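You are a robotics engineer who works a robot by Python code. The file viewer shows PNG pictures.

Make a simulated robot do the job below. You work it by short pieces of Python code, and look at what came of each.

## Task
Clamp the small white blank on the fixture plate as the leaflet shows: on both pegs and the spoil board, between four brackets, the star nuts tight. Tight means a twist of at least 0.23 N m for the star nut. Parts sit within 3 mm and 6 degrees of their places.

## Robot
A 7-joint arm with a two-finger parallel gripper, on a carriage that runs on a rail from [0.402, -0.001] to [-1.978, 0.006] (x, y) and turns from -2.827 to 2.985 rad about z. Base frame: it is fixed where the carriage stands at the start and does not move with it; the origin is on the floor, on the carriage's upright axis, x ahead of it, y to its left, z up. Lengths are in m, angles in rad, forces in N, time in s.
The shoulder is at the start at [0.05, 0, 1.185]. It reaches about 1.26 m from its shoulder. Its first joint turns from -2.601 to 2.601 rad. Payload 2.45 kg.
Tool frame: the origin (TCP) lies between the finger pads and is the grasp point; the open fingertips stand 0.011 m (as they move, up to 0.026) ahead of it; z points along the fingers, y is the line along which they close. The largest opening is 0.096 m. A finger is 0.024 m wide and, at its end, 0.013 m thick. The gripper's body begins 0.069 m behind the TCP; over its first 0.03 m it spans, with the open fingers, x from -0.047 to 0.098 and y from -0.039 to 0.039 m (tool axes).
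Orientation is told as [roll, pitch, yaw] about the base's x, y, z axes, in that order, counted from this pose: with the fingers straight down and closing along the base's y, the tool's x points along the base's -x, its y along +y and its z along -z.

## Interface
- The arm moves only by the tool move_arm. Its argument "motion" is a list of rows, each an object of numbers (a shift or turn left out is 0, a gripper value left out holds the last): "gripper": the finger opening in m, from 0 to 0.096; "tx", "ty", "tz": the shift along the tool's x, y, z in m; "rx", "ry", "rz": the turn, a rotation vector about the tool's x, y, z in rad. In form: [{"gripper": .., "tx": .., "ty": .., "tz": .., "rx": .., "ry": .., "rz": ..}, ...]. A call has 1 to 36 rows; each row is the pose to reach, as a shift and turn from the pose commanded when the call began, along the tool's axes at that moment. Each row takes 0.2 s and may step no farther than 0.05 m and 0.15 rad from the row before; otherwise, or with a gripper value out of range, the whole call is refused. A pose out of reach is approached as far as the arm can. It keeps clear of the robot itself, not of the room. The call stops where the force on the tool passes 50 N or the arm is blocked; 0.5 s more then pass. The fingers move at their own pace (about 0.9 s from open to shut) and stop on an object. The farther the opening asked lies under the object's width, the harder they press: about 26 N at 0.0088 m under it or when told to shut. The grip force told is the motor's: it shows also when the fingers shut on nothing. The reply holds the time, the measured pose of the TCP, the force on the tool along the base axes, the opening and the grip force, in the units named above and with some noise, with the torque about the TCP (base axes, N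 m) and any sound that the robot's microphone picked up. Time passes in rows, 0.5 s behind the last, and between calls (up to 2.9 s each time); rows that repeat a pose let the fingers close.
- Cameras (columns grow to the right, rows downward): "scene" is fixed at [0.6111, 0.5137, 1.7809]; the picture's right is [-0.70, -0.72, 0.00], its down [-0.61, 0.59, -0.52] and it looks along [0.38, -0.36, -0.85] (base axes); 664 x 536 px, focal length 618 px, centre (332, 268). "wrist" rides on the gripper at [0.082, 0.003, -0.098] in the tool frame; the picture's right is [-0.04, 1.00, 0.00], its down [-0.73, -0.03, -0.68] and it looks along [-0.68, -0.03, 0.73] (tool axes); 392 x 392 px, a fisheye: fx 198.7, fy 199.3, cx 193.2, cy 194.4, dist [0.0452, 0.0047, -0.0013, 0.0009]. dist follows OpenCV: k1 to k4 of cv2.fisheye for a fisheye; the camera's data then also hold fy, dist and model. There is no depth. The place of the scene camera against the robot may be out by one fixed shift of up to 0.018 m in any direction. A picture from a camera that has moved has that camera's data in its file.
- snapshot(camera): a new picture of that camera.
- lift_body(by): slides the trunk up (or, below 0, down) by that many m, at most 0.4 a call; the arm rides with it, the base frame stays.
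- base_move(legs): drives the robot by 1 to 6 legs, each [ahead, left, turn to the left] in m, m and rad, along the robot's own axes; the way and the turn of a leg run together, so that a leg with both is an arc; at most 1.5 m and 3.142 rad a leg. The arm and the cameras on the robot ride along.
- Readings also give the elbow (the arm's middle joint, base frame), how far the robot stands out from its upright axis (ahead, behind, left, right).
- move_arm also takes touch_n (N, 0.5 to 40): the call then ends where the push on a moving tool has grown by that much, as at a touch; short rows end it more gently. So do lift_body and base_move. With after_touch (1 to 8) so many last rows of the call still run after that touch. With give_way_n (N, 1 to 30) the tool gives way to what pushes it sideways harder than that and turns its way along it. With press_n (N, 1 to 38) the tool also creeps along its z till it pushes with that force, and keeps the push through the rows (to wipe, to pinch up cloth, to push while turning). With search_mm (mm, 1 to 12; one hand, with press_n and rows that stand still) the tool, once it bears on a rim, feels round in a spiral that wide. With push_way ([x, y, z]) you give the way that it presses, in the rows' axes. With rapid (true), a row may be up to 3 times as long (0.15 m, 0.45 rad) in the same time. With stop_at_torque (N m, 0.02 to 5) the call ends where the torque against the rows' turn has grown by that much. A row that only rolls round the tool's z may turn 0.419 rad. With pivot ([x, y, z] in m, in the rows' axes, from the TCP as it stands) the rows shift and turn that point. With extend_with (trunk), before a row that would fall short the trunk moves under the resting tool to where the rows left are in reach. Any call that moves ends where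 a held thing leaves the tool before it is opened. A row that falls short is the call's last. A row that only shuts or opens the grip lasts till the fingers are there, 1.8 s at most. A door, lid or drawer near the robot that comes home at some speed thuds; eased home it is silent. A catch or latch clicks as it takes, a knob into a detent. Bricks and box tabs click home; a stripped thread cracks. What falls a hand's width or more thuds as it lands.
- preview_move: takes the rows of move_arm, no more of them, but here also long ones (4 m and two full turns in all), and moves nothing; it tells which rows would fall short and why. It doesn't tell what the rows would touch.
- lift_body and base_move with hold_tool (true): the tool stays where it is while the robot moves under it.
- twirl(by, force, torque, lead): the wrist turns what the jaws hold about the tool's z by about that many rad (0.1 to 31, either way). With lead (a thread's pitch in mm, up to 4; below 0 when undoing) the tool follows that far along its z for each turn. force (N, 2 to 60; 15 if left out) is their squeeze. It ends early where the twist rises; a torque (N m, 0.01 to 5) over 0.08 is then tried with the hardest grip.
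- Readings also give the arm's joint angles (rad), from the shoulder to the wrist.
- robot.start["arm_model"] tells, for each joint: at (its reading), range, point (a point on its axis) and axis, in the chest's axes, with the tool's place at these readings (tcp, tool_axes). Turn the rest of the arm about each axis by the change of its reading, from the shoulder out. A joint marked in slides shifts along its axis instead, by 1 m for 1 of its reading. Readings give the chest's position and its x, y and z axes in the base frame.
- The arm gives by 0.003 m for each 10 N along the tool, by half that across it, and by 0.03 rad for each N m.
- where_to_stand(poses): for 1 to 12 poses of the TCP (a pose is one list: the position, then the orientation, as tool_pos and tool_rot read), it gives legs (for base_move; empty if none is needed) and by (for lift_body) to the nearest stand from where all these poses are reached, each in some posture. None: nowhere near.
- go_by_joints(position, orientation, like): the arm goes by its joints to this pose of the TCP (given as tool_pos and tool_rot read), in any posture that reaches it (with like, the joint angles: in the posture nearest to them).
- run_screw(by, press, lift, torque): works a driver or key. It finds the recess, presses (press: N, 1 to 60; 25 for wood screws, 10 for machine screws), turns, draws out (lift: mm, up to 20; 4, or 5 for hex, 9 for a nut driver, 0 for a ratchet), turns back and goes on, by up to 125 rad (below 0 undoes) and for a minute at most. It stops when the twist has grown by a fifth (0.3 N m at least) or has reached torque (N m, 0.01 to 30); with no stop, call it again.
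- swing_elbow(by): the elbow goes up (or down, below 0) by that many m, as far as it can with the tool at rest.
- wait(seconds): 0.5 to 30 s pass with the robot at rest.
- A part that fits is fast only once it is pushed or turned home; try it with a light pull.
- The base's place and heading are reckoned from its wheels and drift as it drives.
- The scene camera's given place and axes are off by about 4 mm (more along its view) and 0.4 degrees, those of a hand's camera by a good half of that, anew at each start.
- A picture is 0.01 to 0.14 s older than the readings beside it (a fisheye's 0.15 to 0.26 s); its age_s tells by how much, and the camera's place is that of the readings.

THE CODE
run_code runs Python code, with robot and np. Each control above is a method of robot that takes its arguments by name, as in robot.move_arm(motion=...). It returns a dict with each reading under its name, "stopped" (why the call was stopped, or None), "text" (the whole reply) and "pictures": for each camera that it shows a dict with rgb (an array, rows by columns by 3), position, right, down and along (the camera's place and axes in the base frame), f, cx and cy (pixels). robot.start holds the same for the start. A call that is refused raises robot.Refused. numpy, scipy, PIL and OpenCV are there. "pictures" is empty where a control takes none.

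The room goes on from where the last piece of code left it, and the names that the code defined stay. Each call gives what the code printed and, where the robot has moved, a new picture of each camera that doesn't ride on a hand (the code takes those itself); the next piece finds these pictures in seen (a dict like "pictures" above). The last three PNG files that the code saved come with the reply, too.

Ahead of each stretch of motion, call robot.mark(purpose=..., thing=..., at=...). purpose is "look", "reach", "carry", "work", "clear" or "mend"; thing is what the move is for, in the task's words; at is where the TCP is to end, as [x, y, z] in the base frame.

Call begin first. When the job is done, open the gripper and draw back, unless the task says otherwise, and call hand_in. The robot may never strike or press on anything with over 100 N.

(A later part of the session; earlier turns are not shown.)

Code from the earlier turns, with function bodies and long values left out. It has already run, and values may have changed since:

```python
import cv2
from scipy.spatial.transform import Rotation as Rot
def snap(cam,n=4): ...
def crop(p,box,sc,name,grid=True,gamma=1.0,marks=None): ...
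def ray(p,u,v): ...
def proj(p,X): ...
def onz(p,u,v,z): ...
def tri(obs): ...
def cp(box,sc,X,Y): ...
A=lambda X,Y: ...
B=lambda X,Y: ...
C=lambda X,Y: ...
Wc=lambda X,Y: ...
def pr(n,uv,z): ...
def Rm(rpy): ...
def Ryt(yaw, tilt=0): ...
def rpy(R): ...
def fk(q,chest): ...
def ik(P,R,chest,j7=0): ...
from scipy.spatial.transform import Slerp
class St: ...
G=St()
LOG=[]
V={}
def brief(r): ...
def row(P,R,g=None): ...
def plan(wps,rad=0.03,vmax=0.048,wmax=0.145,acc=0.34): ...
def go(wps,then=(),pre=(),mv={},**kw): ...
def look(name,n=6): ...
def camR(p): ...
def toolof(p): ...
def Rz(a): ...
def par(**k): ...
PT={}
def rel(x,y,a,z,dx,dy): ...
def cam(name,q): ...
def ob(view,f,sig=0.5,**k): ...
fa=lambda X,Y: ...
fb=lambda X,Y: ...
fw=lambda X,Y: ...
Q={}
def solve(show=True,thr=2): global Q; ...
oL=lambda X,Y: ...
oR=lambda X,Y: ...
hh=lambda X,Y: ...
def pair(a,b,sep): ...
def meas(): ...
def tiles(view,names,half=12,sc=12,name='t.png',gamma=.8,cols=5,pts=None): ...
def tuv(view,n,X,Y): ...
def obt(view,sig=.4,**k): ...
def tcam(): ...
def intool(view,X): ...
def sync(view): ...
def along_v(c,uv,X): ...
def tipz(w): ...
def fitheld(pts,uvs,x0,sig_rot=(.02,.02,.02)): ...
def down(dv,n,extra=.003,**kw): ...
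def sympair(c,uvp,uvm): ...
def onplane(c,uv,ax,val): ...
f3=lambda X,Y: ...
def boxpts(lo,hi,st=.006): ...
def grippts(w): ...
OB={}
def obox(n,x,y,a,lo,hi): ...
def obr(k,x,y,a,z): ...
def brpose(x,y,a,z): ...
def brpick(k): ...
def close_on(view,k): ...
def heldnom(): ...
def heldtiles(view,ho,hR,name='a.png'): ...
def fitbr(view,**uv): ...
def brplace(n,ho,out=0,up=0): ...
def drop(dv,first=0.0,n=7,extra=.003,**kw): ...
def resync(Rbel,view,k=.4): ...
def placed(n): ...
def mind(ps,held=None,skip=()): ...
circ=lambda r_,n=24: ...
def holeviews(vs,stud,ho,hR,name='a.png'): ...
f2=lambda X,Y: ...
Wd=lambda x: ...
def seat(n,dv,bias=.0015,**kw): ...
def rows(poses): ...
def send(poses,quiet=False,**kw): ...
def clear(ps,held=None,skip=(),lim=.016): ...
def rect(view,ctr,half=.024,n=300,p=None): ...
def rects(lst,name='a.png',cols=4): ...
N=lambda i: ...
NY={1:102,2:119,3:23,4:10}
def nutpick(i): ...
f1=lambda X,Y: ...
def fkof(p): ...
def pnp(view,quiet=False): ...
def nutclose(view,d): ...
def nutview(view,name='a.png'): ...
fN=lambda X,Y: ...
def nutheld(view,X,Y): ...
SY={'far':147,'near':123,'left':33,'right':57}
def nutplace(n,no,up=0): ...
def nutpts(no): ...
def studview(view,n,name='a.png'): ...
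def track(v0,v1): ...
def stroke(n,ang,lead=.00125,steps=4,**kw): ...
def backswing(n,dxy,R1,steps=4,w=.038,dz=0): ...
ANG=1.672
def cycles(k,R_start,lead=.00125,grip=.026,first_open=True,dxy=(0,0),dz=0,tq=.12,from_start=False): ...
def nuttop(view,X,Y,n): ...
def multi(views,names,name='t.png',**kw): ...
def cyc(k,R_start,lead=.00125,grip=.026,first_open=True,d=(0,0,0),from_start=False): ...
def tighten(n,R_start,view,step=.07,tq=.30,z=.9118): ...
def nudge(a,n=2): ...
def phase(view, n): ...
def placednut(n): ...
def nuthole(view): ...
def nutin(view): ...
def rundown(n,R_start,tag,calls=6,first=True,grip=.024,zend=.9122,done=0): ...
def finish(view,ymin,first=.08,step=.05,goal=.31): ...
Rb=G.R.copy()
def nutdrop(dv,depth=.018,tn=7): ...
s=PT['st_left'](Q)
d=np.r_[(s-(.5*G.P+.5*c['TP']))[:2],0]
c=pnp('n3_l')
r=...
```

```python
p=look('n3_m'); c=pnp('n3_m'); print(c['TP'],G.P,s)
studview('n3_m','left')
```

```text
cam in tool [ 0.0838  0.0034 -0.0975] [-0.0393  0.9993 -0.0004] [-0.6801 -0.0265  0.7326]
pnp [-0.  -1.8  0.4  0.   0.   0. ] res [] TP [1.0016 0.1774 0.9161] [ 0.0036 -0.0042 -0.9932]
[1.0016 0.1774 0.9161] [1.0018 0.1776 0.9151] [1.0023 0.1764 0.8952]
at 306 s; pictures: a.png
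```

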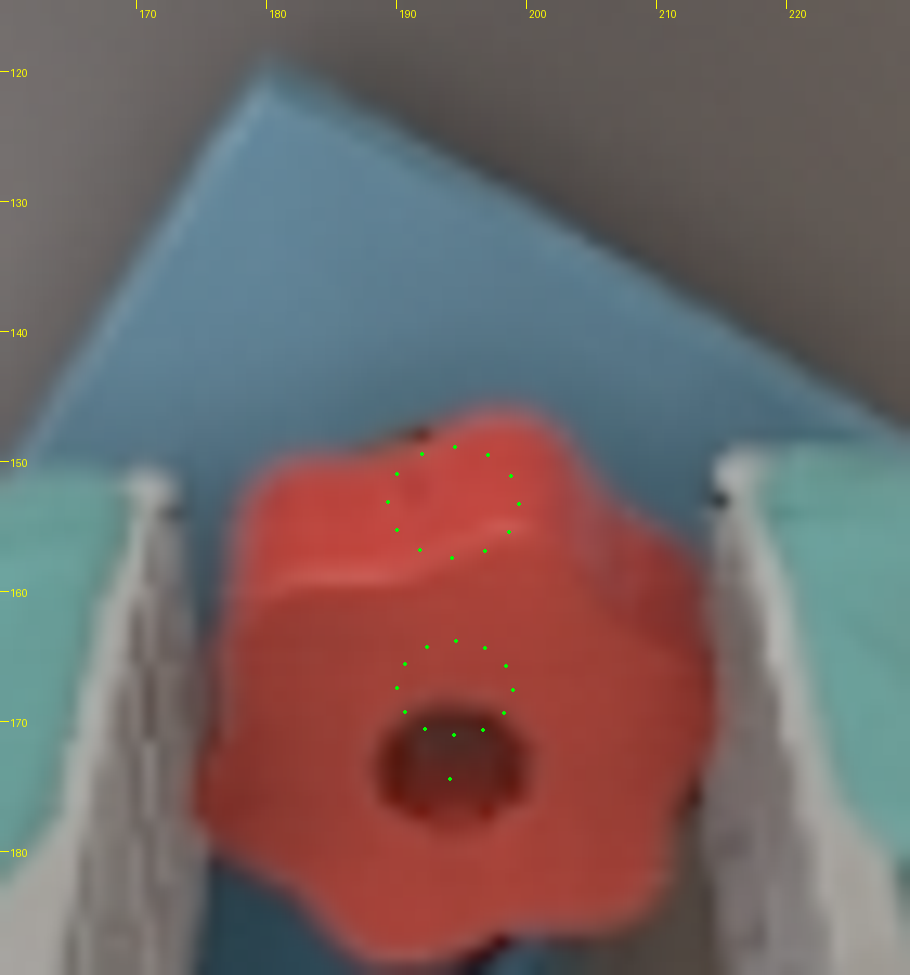

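```python
def nuth(view,n):
    c=cam(view,Q); uv=nuthole(view); s=PT['st_'+n](Q)
    zs=np.linspace(.885,.92,351); pr=proj(c,np.c_[np.full(351,s[0]),np.full(351,s[1]),zs]); i=np.argmin(np.linalg.norm(pr-uv,axis=1)); return uv,zs[i],pr[i]-uv,c['TP']
for v in ['n3_j','n3_k','n3_l','n3_m']: print(v,nuth(v,'left'))
print([k for k in V if k.startswith('n2') or k.startswith('n1')])
```

```text
n3_j (array([194.4635, 174.3215]), np.float64(0.903), array([ 0.2489, -0.0355]), array([1.0001, 0.1746, 0.9179]))
n3_k (array([194.2329, 174.1253]), np.float64(0.9034), array([-0.309 , -0.0219]), array([1.0016, 0.1783, 0.9175]))
n3_l (array([194.1266, 174.0283]), np.float64(0.902), array([0.8609, 0.0288]), array([1.001 , 0.1778, 0.9163]))
n3_m (array([194.2861, 173.1399]), np.float64(0.9019), array([0.2495, 0.003 ]), array([1.0016, 0.1774, 0.9161]))
['n1_g', 'n1_h', 'n1_p', 'n1_q', 'n1_i', 'n1_j', 'n1_k', 'n1_l', 'n1_m', 'n1_n', 'n1_o', 'n1_r', 'n1_s', 'n1_t', 'n1_u', 'n1_v', 'n2_g', 'n2_h', 'n2_p', 'n2_p2', 'n2_q', 'n2_i', 'n2_t', 'n2_u']
at 306 s; pictures: none, as the robot has not moved
```

```python
from PIL import Image
ims=[]
for v in ['n3_k','n3_l','n3_m']:
    a=V[v]['rgb'][110:195,165:225]; ims.append(cv2.resize(a,None,fx=9,fy=9,interpolation=cv2.INTER_CUBIC))
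Image.fromarray((255*(np.hstack(ims)/255.)**.7).clip(0,255).astype(np.uint8)).save('a.png')
def shift(a,b,box):
    x0,y0,x1,y1=box
    A=cv2.cvtColor(V[a]['rgb'].astype(np.float32),cv2.COLOR_RGB2GRAY)[y0:y1,x0:x1]; B=cv2.cvtColor(V[b]['rgb'].astype(np.float32),cv2.COLOR_RGB2GRAY)[y0:y1,x0:x1]
    A=(V[a]['rgb'][y0:y1,x0:x1,2].astype(np.float32)); B=(V[b]['rgb'][y0:y1,x0:x1,2].astype(np.float32))
    w=np.eye(2,3,dtype=np.float32); cc,w=cv2.findTransformECC(A,B,w,cv2.MOTION_TRANSLATION,(3,100,1e-6),None,3); return w[:,2]
for v in ['n3_l','n3_m']:
    print(v,'corner shift',shift('n3_k',v,(165,108,200,140)),'hole shift',nuthole(v)-nuthole('n3_k'))
```

```text
code111:5: RuntimeWarning: invalid value encountered in power
  Image.fromarray((255*(np.hstack(ims)/255.)**.7).clip(0,255).astype(np.uint8)).save('a.png')
code111:5: RuntimeWarning: invalid value encountered in cast
  Image.fromarray((255*(np.hstack(ims)/255.)**.7).clip(0,255).astype(np.uint8)).save('a.png')
n3_l corner shift [-0.3367  0.5568] hole shift [-0.1062 -0.0969]
n3_m corner shift [-0.2447  0.0971] hole shift [ 0.0533 -0.9853]
at 306 s; pictures: a.png
```

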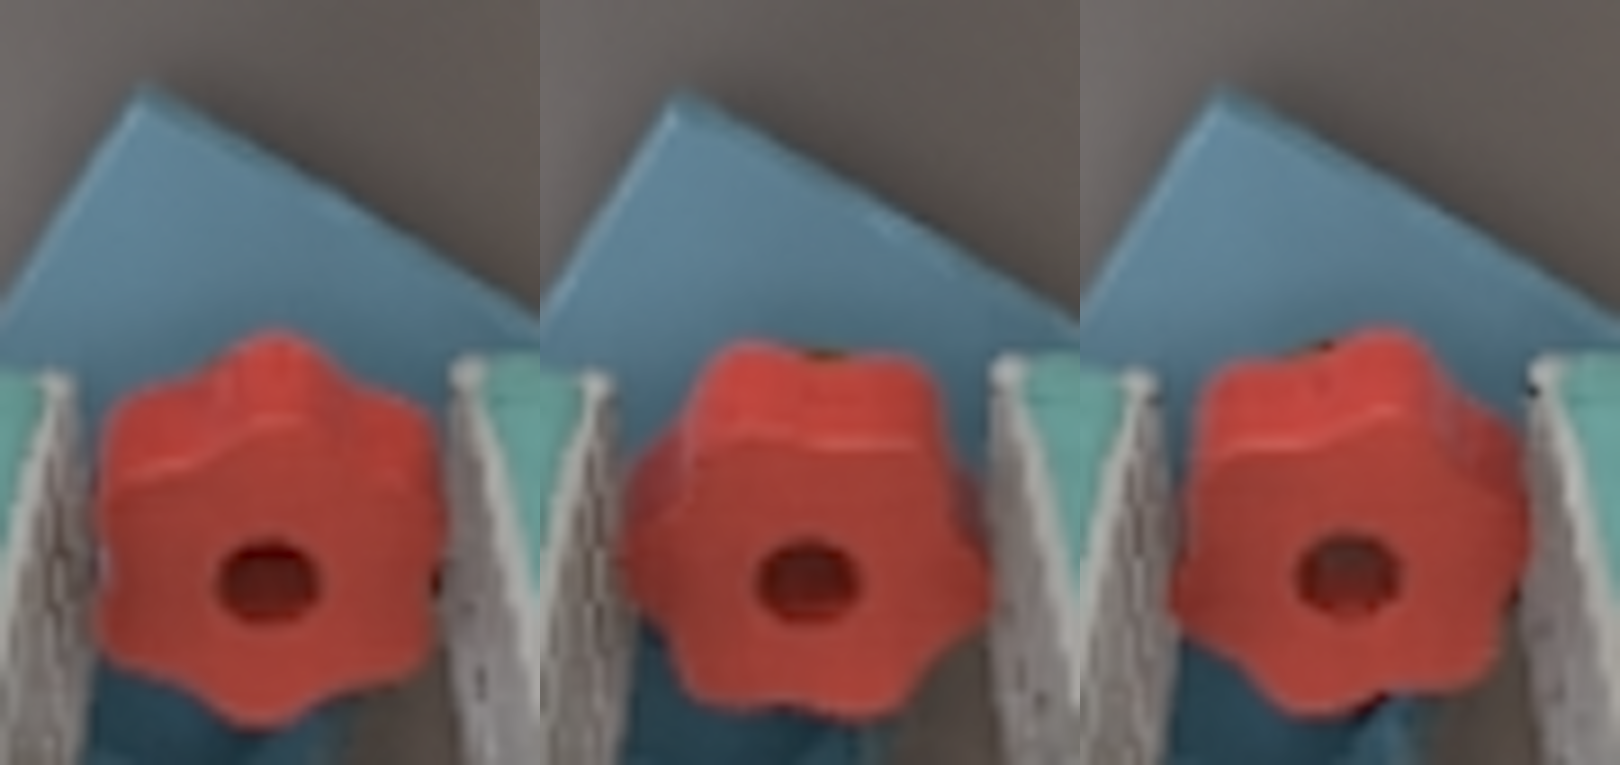

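```python
r=send(cyc(3,Rb,lead=.0014,grip=.024,d=(.001,0,0)),stop_at_torque=.10)
if not r['stopped'] and np.linalg.norm(r['contact_force'])<9:
    r=rundown('left',Rb,'n3_t',first=False,done=10,calls=3)
```

```text
clock: 315.9 | tool_pos: [1.0017, 0.1764, 0.9151] | tool_rot: [0.006, 0.0, -0.997] | contact_force: [3.4, -0.2, 3.1] | moment: [0.06, -0.13, 0.05] | width: 0.029 | gripper_force: 12.9 | joint angles: [-1.183, 1.497, 0.138, 0.138, 0.002, -1.492, 1.295] | joints allow a turn about the tool's z of: [1.571, -4.189] | stopped: None
clock: 326.6 | tool_pos: [1.0019, 0.1776, 0.9136] | tool_rot: [0.003, -0.002, -0.992] | contact_force: [3.4, 2.2, 3.0] | moment: [0.03, -0.04, 0.01] | width: 0.0295 | gripper_force: 12.5 | joint angles: [-1.185, 1.496, 0.138, 0.138, -0.002, -1.494, 1.292] | joints allow a turn about the tool's z of: [1.571, -4.189] | stopped: None
clock: 336.5 | tool_pos: [1.0012, 0.1775, 0.9113] | tool_rot: [0.002, -0.002, -0.8] | contact_force: [0.0, 0.0, -0.4] | moment: [0.04, -0.01, -0.12] | width: 0.0288 | gripper_force: 11.5 | joint angles: [-1.185, 1.494, 0.138, 0.138, 0.0, -1.492, 1.1] | joints allow a turn about the tool's z of: [1.92, -4.014] | stopped in row 30: the torque grew by the amount asked; the commanded pose is now the measured one | stopped: stopped in row 30: the torque grew by the amount asked; the commanded pose is now the measured one
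strokes up to 16
cam in tool [ 0.0831  0.0044 -0.0984] [-0.0392  0.9992  0.0001] [-0.6776 -0.0267  0.735 ]
pnp [-0.7 -2.1  0.3  0.   0.   0. ] res [] TP [1.0008 0.1773 0.9119] [ 0.0023 -0.0006 -0.7991]
at 337 s; pictures: scene
```

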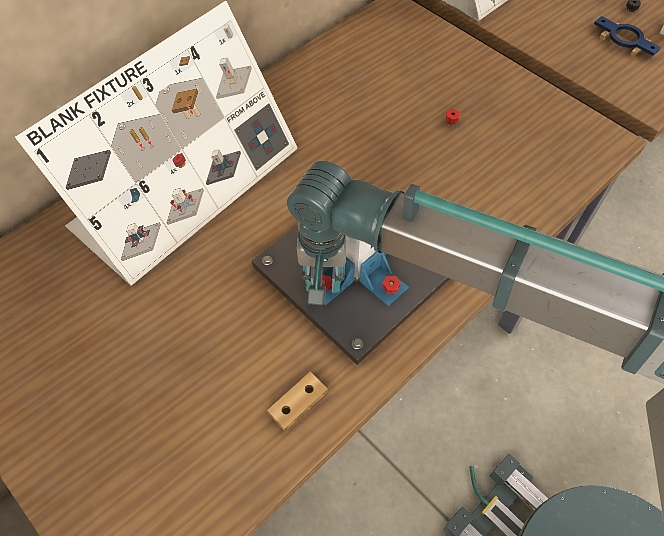

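```python
for y in (-1.0,-1.07,-1.12,-1.17): print(y,mind([(c['TP'],Ryt(y),.03)]))
r=finish('n3_t',-1.07,first=.18)
```

```text
-1.0 0.0
-1.07 0.0
-1.12 0.0
-1.17 0.0
clock: 337.8 | tool_pos: [1.0013, 0.1779, 0.9113] | tool_rot: [0.002, 0.0, -0.962] | contact_force: [1.4, 2.0, -0.4] | moment: [0.0, -0.02, 0.34] | width: 0.0284 | gripper_force: 25.0 | joint angles: [-1.185, 1.494, 0.138, 0.138, 0.0, -1.491, 1.264] | joints allow a turn about the tool's z of: [1.745, -4.189] | stopped: None
at 338 s; pictures: scene
```

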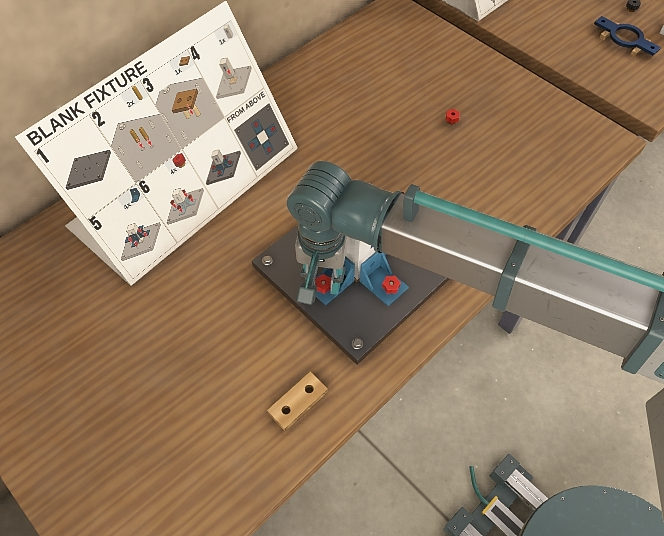

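```python
p=look('n3_u'); c=pnp('n3_u')
print(list(OB))
print(nutpick(4)[0], SY, NY)
S=snap('scene',4); crop(S,(290,180,420,320),7,'b.png')
crop(V['n3_u'],(100,80,300,392),3,'a.png',gamma=.8)
```

```text
cam in tool [ 0.083   0.0033 -0.0994] [-0.0413  0.9991 -0.0005] [-0.6788 -0.0278  0.7338]
pnp [-0.2 -1.3 -0.5  0.   0.   0. ] res [] TP [1.0008 0.1776 0.9122] [ 0.0028 -0.0004 -0.9632]
['table', 'plate', 'blank', 'leaf', 'studfar', 'studnear', 'studleft', 'studright', 'boltpp', 'boltpm', 'boltmp', 'boltmm', 'nut4', 'brrightw', 'brrightg', 'brrightb', 'brnearw', 'brnearg', 'brnearb', 'brleftw', 'brleftg', 'brleftb', 'brfarw', 'brfarg', 'brfarb', 'NUTfar', 'NUTnear']
[ 1.1124 -0.2951  0.8883] {'far': 147, 'near': 129, 'left': 39, 'right': 57} {1: 102, 2: 119, 3: 23, 4: 10}
at 338 s; pictures: b.png, a.png
```

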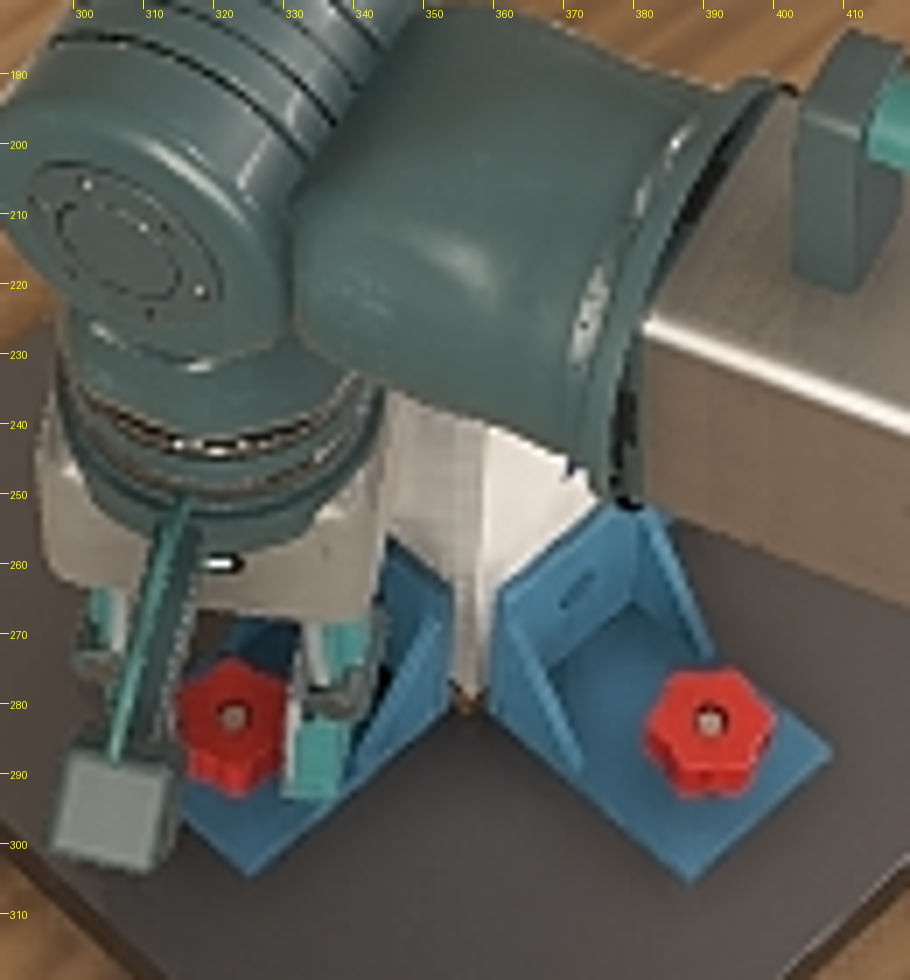

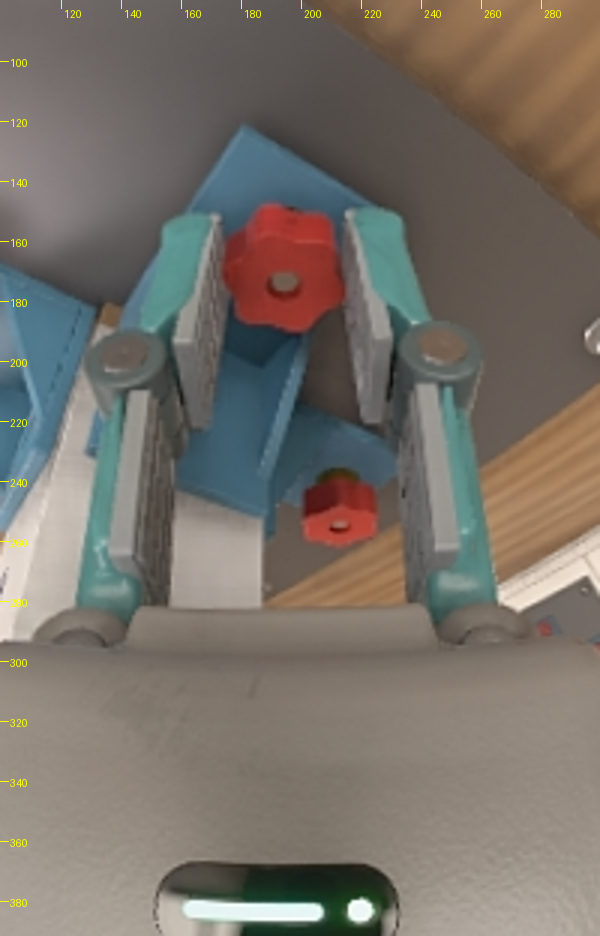

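```python
r=robot.wait(seconds=.5); print(r['text'][:330]); G.last=r
placednut('left')
P_hold,R_hold=G.P.copy(),G.R.copy()
G.P=c['TP'].copy(); G.R=Slerp([0,1],Rot.from_matrix([G.R,Ryt(rpy(G.R)[2])]))(.3).as_matrix()
T,RN=nutpick(4); G.g=.038
ps=plan([(G.P+[0,.002,.06],G.R,.038),([1.095,.165,1.005],Ryt(-.7),.038),(T+[0,0,.06],RN,.044),(T+[0,0,.005],RN,.044)],rad=.035,vmax=.04,acc=.2)
clear(ps,lim=.025); print(mind(ps[2:-2]))
for q in ps: print(q[0],rpy(q[1])[2].round(2),q[2],round(mind([q]),4))
```

```text
clock: 338.3
tool_pos: [1.0013, 0.1779, 0.9113]
tool_rot: [0.002, -0.001, -0.965]
contact_force: [1.8, 2.3, -0.2]
mean force: [1.79, 1.9, 0.55]
moment: [0.0, -0.01, 0.22]
width: 0.0284
gripper_force: 25.6
joint angles: [-1.185, 1.494, 0.138, 0.138, 0.0, -1.491, 1.267]
elbow: [0.9077, 0.1499, 1.1368]
trunk travel left (down, up):
21 rows; body-blank 8mm@1, box-blank 5mm@1, fing-plate 25mm@1, fing-blank 13mm@5, fing-studleft 13mm@1, fing-brleftw 11mm@1, fing-brleftg 0mm@1, fing-brleftb 19mm@1, fing-NUTleft 3mm@1, fing-nut4 4mm@21, fing-table 18mm@21
every row is in reach
0.012978245275019111
[1.0008 0.1778 0.9199] -0.98 0.038 0.0
[1.0008 0.1784 0.9353] -0.98 0.038 0.0038
[1.0031 0.1788 0.9582] -0.98 0.038 0.0139
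[1.0234 0.1761 0.9792] -0.92 0.038 0.0155
[1.0592 0.1706 0.9925] -0.81 0.038 0.013
[1.0905 0.1529 1.0017] -0.71 0.038 0.0269
[1.0968 0.1169 0.9991] -0.61 0.038 0.0336
[1.0983 0.0787 0.9944] -0.54 0.038 0.0393
[1.0997 0.0405 0.9897] -0.46 0.038 0.0615
[1.1012 0.0022 0.9849] -0.39 0.044 0.0576
[ 1.1026 -0.036   0.9802] -0.32 0.044 0.075
[ 1.104  -0.0743  0.9755] -0.25 0.044 0.074
[ 1.1055 -0.1125  0.9708] -0.17 0.044 0.0856
[ 1.1069 -0.1508  0.9661] -0.1 0.044 0.0908
[ 1.1084 -0.189   0.9614] -0.03 0.044 0.0861
[ 1.1098 -0.2273  0.9567] 0.05 0.044 0.063
[ 1.1113 -0.2655  0.9518] 0.12 0.044 0.0555
[ 1.1122 -0.2906  0.9387] 0.17 0.044 0.0424
[ 1.1124 -0.2951  0.9165] 0.17 0.044 0.0206
[ 1.1124 -0.2951  0.901 ] 0.17 0.044 0.0062
[ 1.1124 -0.2951  0.8933] 0.17 0.044 0.004
at 338 s; pictures: scene
```

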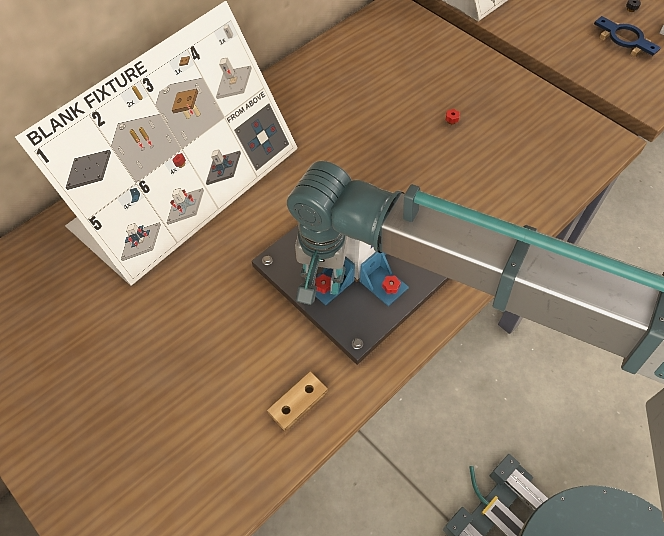

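```python
G.P,G.R,G.g=P_hold.copy(),R_hold.copy(),.018
for y in (-.98,-1.04,-1.08,-1.12,-1.16): print(y,end=' '); clear([(c['TP'],Ryt(y),.029)],lim=.012)
print(OB['brleftg'],OB['brleftw'],OB['brleftb'])
```

```text
-0.98 1 rows; body-blank 8mm@1, box-blank 5mm@1, fing-studleft 9mm@1, fing-brleftw 8mm@1, fing-brleftg 0mm@1, fing-brleftb 11mm@1, fing-NUTleft 0mm@1
every row is in reach
-1.04 1 rows; body-blank 9mm@1, box-blank 4mm@1, fing-studleft 9mm@1, fing-brleftw 10mm@1, fing-brleftg 0mm@1, fing-brleftb 11mm@1, fing-NUTleft 0mm@1
every row is in reach
-1.08 1 rows; body-blank 10mm@1, box-blank 3mm@1, fing-studleft 9mm@1, fing-brleftw 10mm@1, fing-brleftg 0mm@1, fing-brleftb 11mm@1, fing-NUTleft 0mm@1
every row is in reach
-1.12 1 rows; body-blank 11mm@1, box-blank 3mm@1, fing-studleft 9mm@1, fing-brleftw 11mm@1, fing-brleftg 0mm@1, fing-brleftb 11mm@1, fing-NUTleft 0mm@1
every row is in reach
-1.16 1 rows; body-blank 12mm@1, box-blank 3mm@1, fing-studleft 9mm@1, fing-brleftg 0mm@1, fing-brleftb 11mm@1, fing-NUTleft 0mm@1
every row is in reach
(array([1.0021, 0.1767, 0.    ]), array([[-0.0045,  1.    ,  0.    ],
       [-1.    , -0.0045, -0.    ],
       [-0.    ,  0.    ,  1.    ]]), array([ 0.02  , -0.025 ,  0.8709]), array([0.05  , 0.025 , 0.9059])) (array([1.0021, 0.1767, 0.    ]), array([[-0.0045,  1.    ,  0.    ],
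       [-1.    , -0.0045, -0.    ],
       [-0.    ,  0.    ,  1.    ]]), array([ 0.038 , -0.025 ,  0.8709]), array([0.05  , 0.025 , 0.9259])) (array([1.0021, 0.1767, 0.    ]), array([[-0.0045,  1.    ,  0.    ],
       [-1.    , -0.0045, -0.    ],
       [-0.    ,  0.    ,  1.    ]]), array([-0.018 , -0.025 ,  0.8709]), array([0.05  , 0.025 , 0.8749]))
at 338 s; pictures: scene
```

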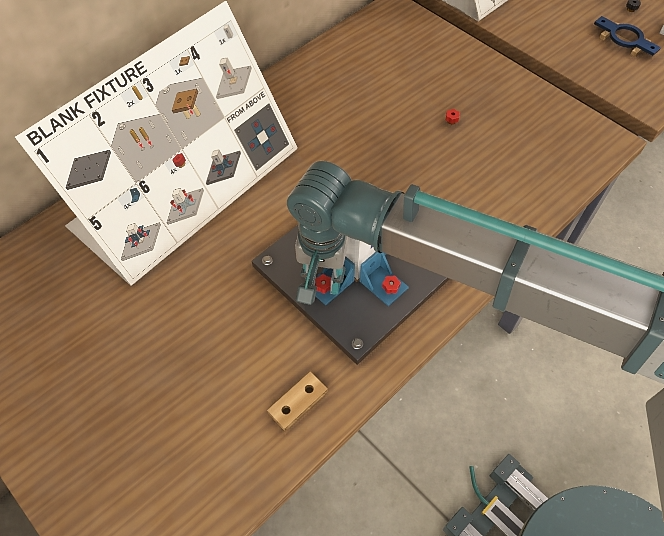

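```python
def settle():
    r=robot.wait(seconds=.5); G.last=r; print('settled',r['tool_rot'],r['contact_force'],r['moment']); return r
r=nudge(.10); r=settle()
if r['moment'][2]<.29 and np.linalg.norm(r['contact_force'])<6:
    r=nudge(.045); r=settle()
```

```text
clock: 339.1 | tool_pos: [1.0013, 0.178, 0.912] | tool_rot: [0.006, 0.001, -1.056] | contact_force: [1.6, 1.9, 0.0] | moment: [0.03, -0.01, 0.41] | width: 0.0289 | gripper_force: 25.0 | joint angles: [-1.185, 1.494, 0.138, 0.138, 0.002, -1.489, 1.356] | joints allow a turn about the tool's z of: [1.571, -4.363] | stopped: None
settled [0.004, -0.002, -1.059] [1.8, 2.0, 0.4] [0.02, -0.17, 0.33]
at 340 s; pictures: scene
```

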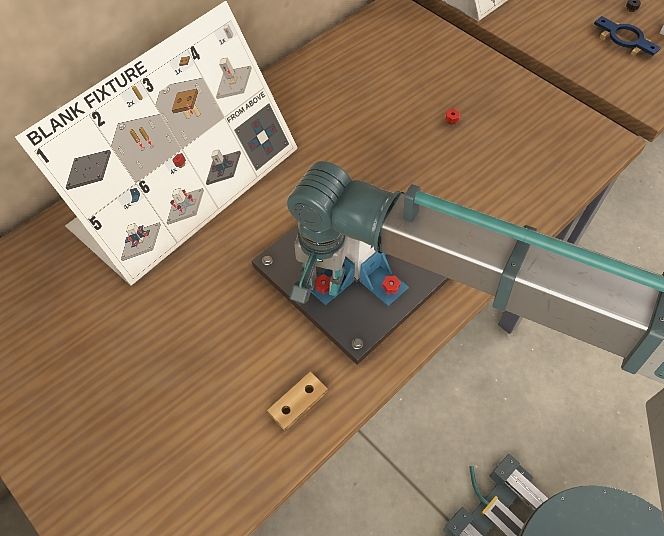

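```python
for i,(P,R,r) in enumerate(LOG):
    if r['clock']>110: print(i,r['clock'],r['tool_pos'],'yaw',r['tool_rot'][2],'cmd',rpy(R)[2].round(3),'M',r['moment'],'F',r['contact_force'],r['gripper_force'],r['width'],(r['stopped'] or '')[:30])
```

```text
44 113.2 [1.0625, -0.109, 0.8905] yaw -0.935 cmd -0.937 M [-0.02, -0.01, -0.02] F [-0.2, 0.1, 0.4] 0.0 0.0719 
45 114.5 [1.0616, -0.1078, 0.883] yaw -0.935 cmd -0.937 M [0.05, 0.0, -0.01] F [-0.1, 0.8, 0.2] 25.9 0.0497 
46 121.7 [1.0629, 0.0955, 0.9355] yaw 3.136 cmd 3.136 M [-0.04, 0.0, -0.01] F [0.5, -1.4, -3.4] 26.4 0.0497 
47 122.5 [1.0588, 0.0972, 0.9302] yaw 3.135 cmd 3.136 M [-0.01, 0.01, -0.04] F [-0.4, -0.4, -3.1] 26.2 0.0497 
48 125.2 [1.0573, 0.0982, 0.9035] yaw 3.135 cmd 3.135 M [-0.02, 0.03, -0.02] F [-0.7, -0.7, 0.2] 25.9 0.0497 stopped in row 9: the force on
49 125.9 [1.0573, 0.0982, 0.9035] yaw 3.135 cmd 3.136 M [0.03, 0.01, 0.01] F [0.1, 0.5, 0.1] 0.0 0.0719 
50 129.7 [1.1318, -0.0513, 0.8924] yaw 1.779 cmd 1.78 M [-0.04, 0.02, 0.01] F [0.7, 0.8, -1.1] 0.1 0.044 
51 130.7 [1.1323, -0.049, 0.8864] yaw 1.779 cmd 1.78 M [-0.02, -0.01, 0.02] F [0.4, -0.2, 0.9] 25.8 0.0298 
52 133.8 [1.0816, 0.0953, 0.934] yaw 2.56 cmd 2.561 M [0.01, 0.01, 0.05] F [0.1, 0.0, 0.7] 26.0 0.0298 
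53 134.6 [1.08, 0.0963, 0.9342] yaw 2.559 cmd 2.561 M [0.0, -0.02, 0.03] F [-0.4, 0.1, -0.1] 25.6 0.0298 
54 136.2 [1.0792, 0.0994, 0.9306] yaw 2.559 cmd 2.559 M [0.0, -0.02, 0.02] F [0.0, -0.4, 1.3] 25.7 0.0298 stopped in row 5: the force on
55 137.2 [1.0812, 0.0976, 0.93] yaw 2.561 cmd 2.561 M [0.0, 0.01, 0.0] F [1.1, -0.9, 0.4] 25.6 0.0298 
56 139.6 [1.0807, 0.0974, 0.9186] yaw 2.561 cmd 2.561 M [0.13, -0.12, 0.0] F [-0.1, 0.0, 0.1] 26.1 0.0298 stopped in row 10: the force o
57 141.0 [1.0825, 0.0982, 0.9177] yaw 0.996 cmd 0.991 M [0.0, -0.16, 0.03] F [-0.8, 2.0, -0.1] 25.8 0.0298 
58 143.0 [1.0818, 0.097, 0.9174] yaw 2.559 cmd 2.561 M [0.02, -0.03, 0.01] F [-0.7, 0.2, -0.9] 0.0 0.0376 
59 148.0 [1.0822, 0.0972, 0.9171] yaw 0.864 cmd 2.561 M [-0.01, 0.05, -0.02] F [0.5, -0.8, 0.9] 0.1 0.0444 
60 157.2 [1.0814, 0.0967, 0.9174] yaw 0.888 cmd 0.889 M [0.09, 0.01, 0.0] F [2.0, 2.0, 0.0] 6.9 0.0296 
61 165.1 [1.0813, 0.0952, 0.917] yaw 0.895 cmd 0.895 M [0.05, 0.04, 0.02] F [0.6, 0.2, 3.8] 20.0 0.0292 
62 176.6 [1.0814, 0.0967, 0.9143] yaw 0.887 cmd 0.887 M [0.04, 0.0, 0.03] F [0.3, -0.4, 2.1] 15.5 0.0292 
63 186.4 [1.0814, 0.0965, 0.9113] yaw 0.891 cmd 0.889 M [0.03, -0.05, 0.0] F [0.9, 2.4, 0.5] 12.5 0.0288 
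64 196.6 [1.0814, 0.0974, 0.9125] yaw 0.998 cmd 0.998 M [0.02, 0.01, -0.08] F [-0.3, 0.9, 0.3] 14.0 0.0292 stopped in row 30: the torque 
65 198.9 [1.0813, 0.0974, 0.9118] yaw 2.564 cmd 2.561 M [0.02, -0.02, 0.06] F [0.2, 1.8, 0.9] 26.0 0.0292 
66 200.2 [1.0812, 0.0974, 0.9118] yaw 2.419 cmd 2.419 M [0.06, 0.0, -0.13] F [-0.2, 0.9, -0.9] 25.9 0.0292 stopped in row 3: the torque g
67 200.9 [1.0812, 0.0974, 0.9118] yaw 2.401 cmd 2.379 M [0.01, 0.01, 0.39] F [-0.4, -0.4, -0.1] 26.2 0.0292 
68 201.7 [1.0812, 0.0974, 0.9118] yaw 2.39 cmd 2.379 M [-0.02, 0.07, 0.02] F [-0.1, 0.5, -0.6] 0.0 0.038 
69 204.8 [1.1971, -0.1011, 0.8927] yaw 2.086 cmd 2.077 M [-0.01, 0.04, 0.01] F [0.2, -0.2, -1.4] 0.1 0.0442 
70 205.6 [1.1976, -0.1007, 0.8891] yaw 2.086 cmd 2.083 M [0.03, 0.0, 0.02] F [0.3, 0.2, 2.4] 26.2 0.0294 
71 209.4 [0.9238, 0.0977, 0.9393] yaw 2.244 cmd 2.247 M [0.01, -0.02, 0.0] F [0.0, -0.4, -0.4] 25.5 0.0294 
72 210.3 [0.9224, 0.0956, 0.9352] yaw 2.244 cmd 2.247 M [-0.01, 0.01, -0.02] F [-0.6, 0.0, 0.5] 25.8 0.0294 
73 213.2 [0.9231, 0.0972, 0.92] yaw 2.244 cmd 2.244 M [0.05, -0.02, 0.01] F [0.0, 0.5, 1.1] 25.8 0.0294 stopped in row 12: the force o
74 223.5 [0.9217, 0.0964, 0.9171] yaw 0.574 cmd 0.575 M [-0.01, 0.07, 0.01] F [0.5, -0.2, 0.2] 13.0 0.0294 
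75 233.4 [0.9213, 0.0972, 0.9156] yaw 0.576 cmd 0.575 M [-0.04, 0.0, -0.03] F [-1.4, 0.5, -1.4] 12.4 0.0294 
76 243.0 [0.9208, 0.0969, 0.916] yaw 0.572 cmd 0.575 M [-0.02, 0.06, 0.04] F [-4.7, -2.9, -1.2] 12.9 0.0291 
77 253.9 [0.9214, 0.0974, 0.9152] yaw 0.577 cmd 0.575 M [-0.02, 0.03, -0.03] F [-0.6, 0.7, 3.4] 12.9 0.0288 
78 263.9 [0.9213, 0.0968, 0.911] yaw 0.775 cmd 0.775 M [-0.04, -0.05, -0.12] F [0.3, 0.4, 0.7] 12.6 0.0288 stopped in row 30: the torque 
79 265.1 [0.9213, 0.0969, 0.911] yaw 0.709 cmd 0.696 M [-0.04, -0.02, 0.23] F [-1.5, -1.7, -0.8] 24.4 0.0288 
80 265.8 [0.9213, 0.0969, 0.911] yaw 0.662 cmd 0.646 M [0.01, -0.06, 0.24] F [-0.3, -0.7, -0.3] 25.9 0.0288 
81 266.5 [0.9213, 0.0969, 0.911] yaw 0.624 cmd 0.611 M [0.0, -0.01, 0.29] F [-3.2, 1.8, -0.5] 25.6 0.0282 
82 267.7 [0.9213, 0.0969, 0.911] yaw 0.584 cmd 0.576 M [-0.03, 0.05, 0.27] F [-1.9, -0.1, -0.1] 25.3 0.0285 
83 268.4 [0.9215, 0.0971, 0.911] yaw 0.559 cmd 0.541 M [-0.02, 0.02, 0.34] F [-2.1, -1.1, -0.5] 25.4 0.0285 
84 269.8 [0.9232, 0.0977, 0.9121] yaw 0.549 cmd 0.541 M [0.0, 0.01, 0.01] F [-0.4, -0.1, -0.1] 0.0 0.0376 
85 273.7 [1.2203, -0.2267, 0.895] yaw 0.406 cmd 0.401 M [-0.05, 0.0, 0.01] F [-0.4, 0.5, 0.9] 0.0 0.044 
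86 274.9 [1.216, -0.2262, 0.8878] yaw 0.406 cmd 0.401 M [-0.01, -0.01, -0.02] F [-0.7, 0.2, 2.0] 26.2 0.0296 
87 279.3 [0.9999, 0.1748, 0.9396] yaw 0.681 cmd 0.676 M [-0.03, 0.01, 0.02] F [0.4, 0.8, 0.1] 25.8 0.0296 
88 281.2 [1.0006, 0.1758, 0.9312] yaw 0.678 cmd 0.678 M [-0.02, -0.02, -0.02] F [0.7, -0.2, -0.5] 26.0 0.0296 stopped in row 7: the force on
89 283.8 [1.0008, 0.1751, 0.9187] yaw 0.678 cmd 0.678 M [0.05, -0.04, 0.04] F [3.2, -0.4, -0.2] 26.4 0.0296 stopped in row 9: the force on
90 285.1 [1.001, 0.1781, 0.9175] yaw -0.987 cmd -0.996 M [-0.05, 0.02, 0.04] F [4.7, 2.1, -2.7] 25.6 0.0296 
91 295.3 [1.0017, 0.1784, 0.9158] yaw -0.992 cmd -0.996 M [0.1, 0.03, 0.02] F [-0.4, 4.4, 0.0] 12.3 0.0292 
92 305.7 [1.002, 0.1776, 0.9161] yaw -0.994 cmd -0.996 M [-0.02, -0.04, 0.05] F [5.7, 4.7, 1.0] 12.4 0.029 
93 315.9 [1.0017, 0.1764, 0.9151] yaw -0.997 cmd -0.996 M [0.06, -0.13, 0.05] F [3.4, -0.2, 3.1] 12.9 0.029 
94 326.6 [1.0019, 0.1776, 0.9136] yaw -0.992 cmd -0.996 M [0.03, -0.04, 0.01] F [3.4, 2.2, 3.0] 12.5 0.0295 
95 336.5 [1.0012, 0.1775, 0.9113] yaw -0.8 cmd -0.8 M [0.04, -0.01, -0.12] F [0.0, 0.0, -0.4] 11.5 0.0288 stopped in row 30: the torque 
96 337.8 [1.0013, 0.1779, 0.9113] yaw -0.962 cmd -0.979 M [0.0, -0.02, 0.34] F [1.4, 2.0, -0.4] 25.0 0.0284 
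97 339.1 [1.0013, 0.178, 0.912] yaw -1.056 cmd -1.079 M [0.03, -0.01, 0.41] F [1.6, 1.9, 0.0] 25.0 0.0289
at 340 s; pictures: none, as the robot has not moved
```

```python
p=look('n3_v'); c=pnp('n3_v')
G.P=c['TP'].copy(); G.R=Slerp([0,1],Rot.from_matrix([G.R,Ryt(rpy(G.R)[2])]))(.3).as_matrix()
T,RN=nutpick(4); G.g=.038
ps=plan([(G.P+[0,.004,.062],Ryt(-1.04),.038),([1.10,.172,1.008],Ryt(-.72),.038),(T+[0,0,.06],RN,.044),(T+[0,0,.005],RN,.044)],rad=.035,vmax=.04,acc=.2)
t=clear(ps,lim=.025); m=mind(ps[2:-2]); print(m)
assert m>.012 and 'every row' in t
robot.mark(purpose='clear',thing='third star nut',at=(G.P+[0,0,.06]).tolist())
send([(G.P,G.R,.038)])
robot.mark(purpose='reach',thing='fourth star nut',at=T.tolist())
r=send(ps)
look('n4_g'); d=nutin('n4_g'); nutview('n4_g')
```

```text
cam in tool [ 0.0834  0.0029 -0.0975] [-0.0406  0.9991 -0.0015] [-0.6761 -0.0264  0.7364]
pnp [ 0.4 -1.7  0.9  0.   0.   0. ] res [] TP [1.0008 0.1779 0.9121] [ 0.0059  0.0014 -1.0594]
21 rows; body-blank 11mm@1, box-blank 4mm@1, fing-plate 25mm@1, fing-blank 17mm@5, fing-studleft 13mm@1, fing-brleftw 14mm@1, fing-brleftg 0mm@1, fing-brleftb 20mm@1, fing-NUTleft 3mm@1, fing-nut4 4mm@21, fing-table 18mm@21
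every row is in reach
0.01674141952792767
clock: 340.3 | tool_pos: [1.0002, 0.1772, 0.9117] | tool_rot: [0.0, -0.001, -1.073] | contact_force: [0.1, 0.6, -0.1] | mean force: [0.54, 0.63, 0.17] | moment: [0.0, 0.01, 0.03] | width: 0.0378 | gripper_force: 0.1 | joint angles: [-1.185, 1.494, 0.138, 0.138, -0.002, -1.494, 1.375] | joints allow a turn about the tool's z of: [1.571, -4.363] | stopped: None
clock: 345.0 | tool_pos: [1.1143, -0.2937, 0.8928] | tool_rot: [-0.004, -0.003, 0.18] | contact_force: [-0.6, 0.1, -0.5] | moment: [0.02, -0.02, 0.0] | width: 0.044 | gripper_force: 0.1 | joint angles: [-0.583, 1.484, 0.199, 0.199, -0.002, -1.478, -0.482] | joints allow a turn about the tool's z of: [3.491, -2.443] | stopped: None
cam in tool [ 0.0823  0.0023 -0.0983] [-0.0404  0.9992  0.0006] [-0.6785 -0.0279  0.7341]
hole [192.1578 163.8885] nut top in tool [ 0.0015 -0.0016  0.0216]
at 345 s; pictures: scene, a.png
```

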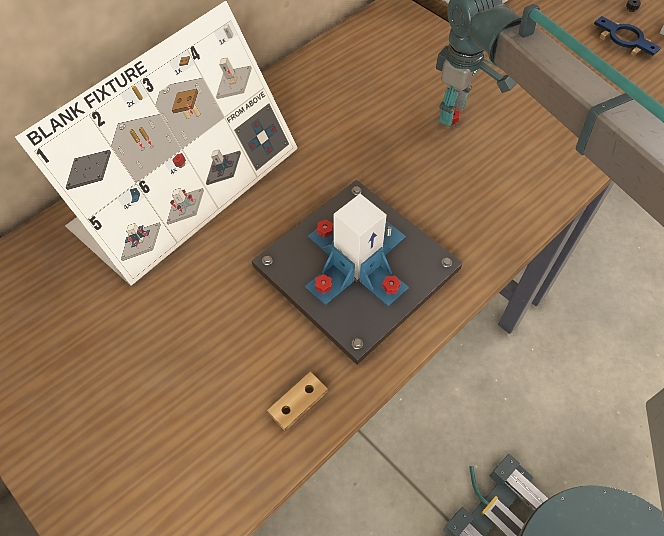

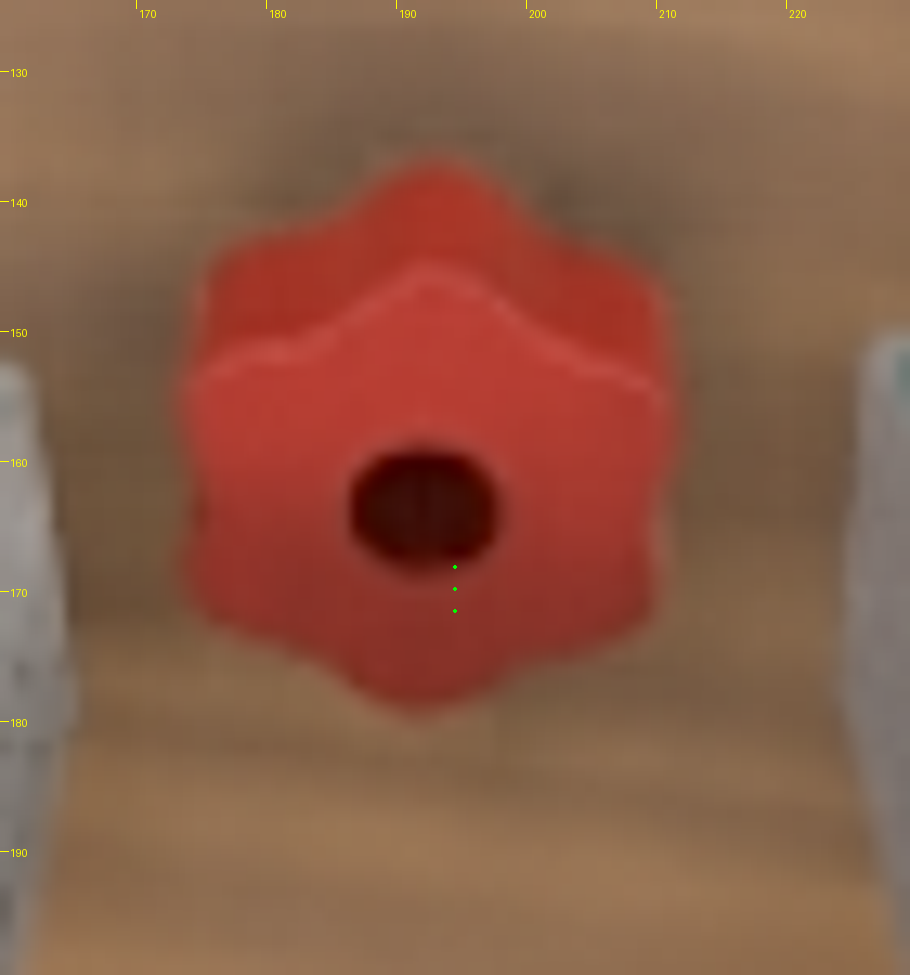

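```python
r=nutclose('n4_g',d*[.35,.45,1])
look('n4_h'); no=nutin('n4_h'); nutview('n4_h')
OB.pop('nut4',None)
T,RT=nutplace('right',no,.006); print(T,rpy(RT))
ps=plan([(np.r_[G.P[:2]+[-.003,.008],.945],G.R),(T+[.0,-.004,.022],RT),(T,RT)],rad=.028,vmax=.04,acc=.2)
t=clear(ps,nutpts(no),lim=.025)
for q in ps: print(q[0],rpy(q[1])[2].round(2),q[2],round(mind([q],nutpts(no)),4))
```

```text
dv [-0.0004 -0.0008 -0.0051]
clock: 346.0 | tool_pos: [1.1155, -0.2946, 0.8879] | tool_rot: [0.001, 0.002, 0.179] | contact_force: [-0.2, 0.6, 1.7] | moment: [-0.09, -0.02, 0.03] | width: 0.0294 | gripper_force: 25.6 | joint angles: [-0.581, 1.477, 0.199, 0.199, 0.002, -1.48, -0.483] | joints allow a turn about the tool's z of: [3.491, -2.443] | stopped: None
cam in tool [ 0.0811  0.003  -0.0979] [-0.0399  0.9992 -0.0003] [-0.6786 -0.027   0.734 ]
hole [194.0418 168.2073] nut top in tool [ 0.0015 -0.0003  0.0164]
[1.0021 0.0184 0.9383] [0.     0.     0.9899]
14 rows; fing-table 20mm@1, held-table 9mm@1, fing-brrightw 12mm@14, body-blank 6mm@14, box-blank 12mm@14, fing-blank 19mm@14, fing-brrightg 7mm@14, held-studright 7mm@14, held-brrightw 23mm@14, held-brrightg 6mm@14, fing-studright 20mm@14
every row is in reach
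[ 1.1116 -0.2948  0.8961] 0.17 0.016 0.009
[ 1.1108 -0.2926  0.9118] 0.17 0.016 0.0247
[ 1.1084 -0.2862  0.9344] 0.17 0.016 0.0473
[ 1.1005 -0.2639  0.9462] 0.24 0.016 0.0591
[ 1.0873 -0.2265  0.9481] 0.34 0.016 0.061
[ 1.074  -0.1891  0.95  ] 0.44 0.016 0.0629
[ 1.0608 -0.1516  0.9519] 0.54 0.016 0.0648
[ 1.0476 -0.1142  0.9538] 0.64 0.016 0.0667
[ 1.0343 -0.0767  0.9557] 0.74 0.016 0.0612
[ 1.0211 -0.0393  0.9576] 0.85 0.016 0.0451
[ 1.0105 -0.0093  0.9591] 0.93 0.016 0.0324
[1.0044 0.0082 0.9575] 0.99 0.016 0.0227
[1.0021 0.017  0.9462] 0.99 0.016 0.0124
[1.0021 0.0184 0.9383] 0.99 0.016 0.0063
at 346 s; pictures: scene, a.png
```

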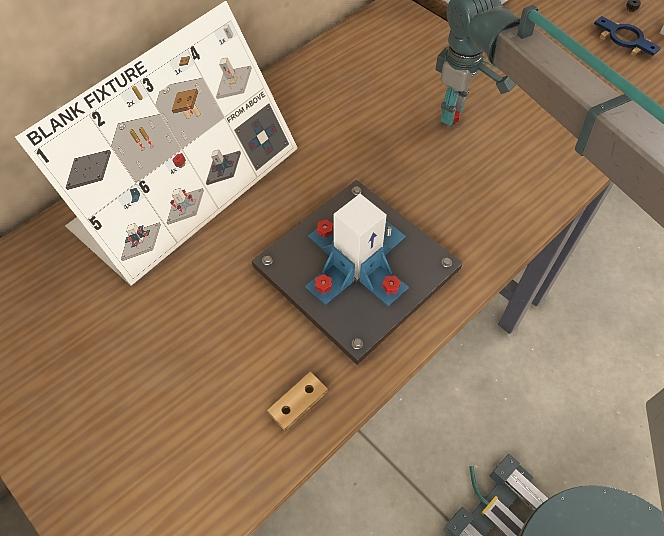

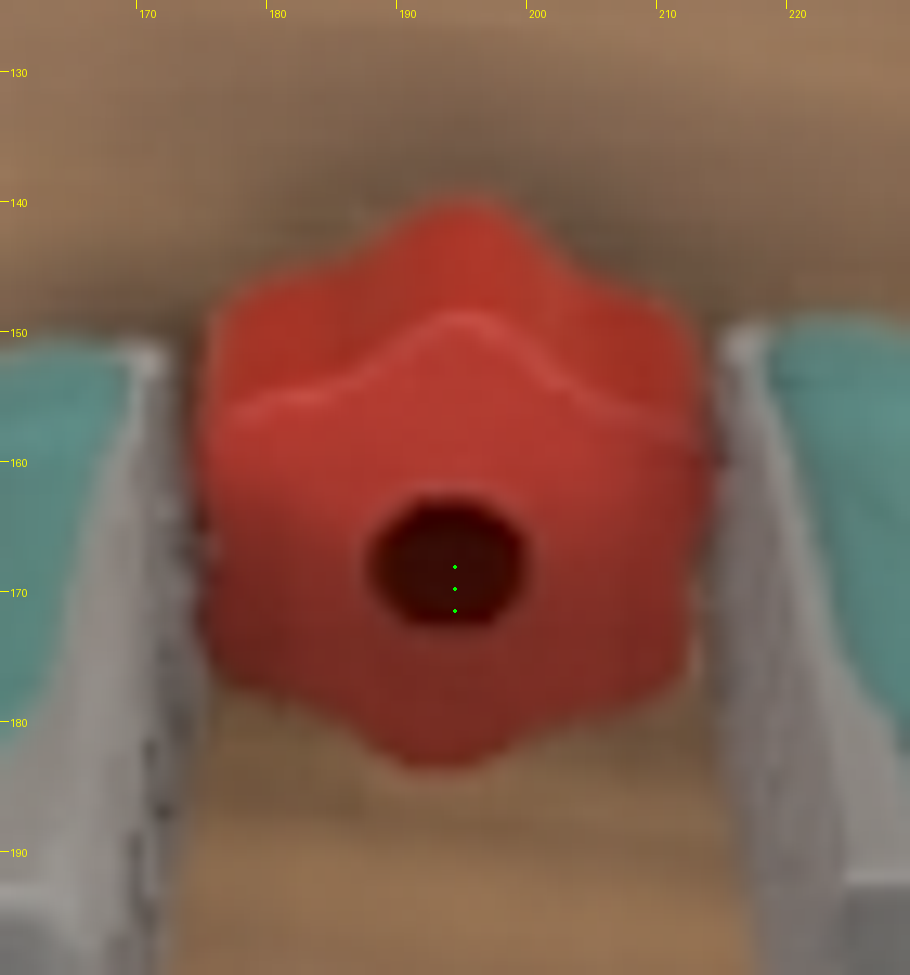

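```python
ps=plan([(np.r_[G.P[:2]+[-.003,.008],.945],G.R),(T+[.0,-.007,.022],RT),(T,RT)],rad=.028,vmax=.04,acc=.17)
t=clear(ps,nutpts(no),lim=.02); assert 'every row' in t
robot.mark(purpose='carry',thing='fourth star nut',at=(T-[0,0,.02]).tolist())
r=send(ps)
look('n4_p'); c=pnp('n4_p'); nb=no+[0,0,Q['nh']]; dv=PT['st_right'](Q)-(c['TP']+c['TR']@nb); print('dv',dv,nuthole('n4_p'))
studview('n4_p','right')
crop(V['n4_p'],(60,20,330,330),3,'b.png',gamma=.8)
```

```text
15 rows; fing-table 19mm@1, held-table 8mm@1, body-blank 6mm@15, box-blank 12mm@15, fing-brrightw 12mm@15, fing-brrightg 7mm@15, held-studright 7mm@15, held-brrightg 6mm@15, fing-blank 19mm@15
every row is in reach
clock: 349.4 | tool_pos: [1.0038, 0.0177, 0.9379] | tool_rot: [-0.001, 0.004, 0.997] | contact_force: [0.2, -0.3, 0.1] | moment: [0.04, 0.01, 0.0] | width: 0.0294 | gripper_force: 26.7 | joint angles: [-0.965, 1.529, 0.124, 0.124, -0.002, -1.529, -0.918] | joints allow a turn about the tool's z of: [3.84, -2.094] | stopped: None
cam in tool [ 0.083   0.0037 -0.0984] [-0.0385  0.9992 -0.0011] [-0.6795 -0.0254  0.7333]
pnp [ 0.9 -0.6  0.3  0.   0.   0. ] res [] TP [1.0035 0.0169 0.9386] [0.0003 0.0028 0.9987]
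dv [-0.0013  0.0016 -0.0063] [194.1797 167.4217]
at 349 s; pictures: scene, a.png, b.png
```

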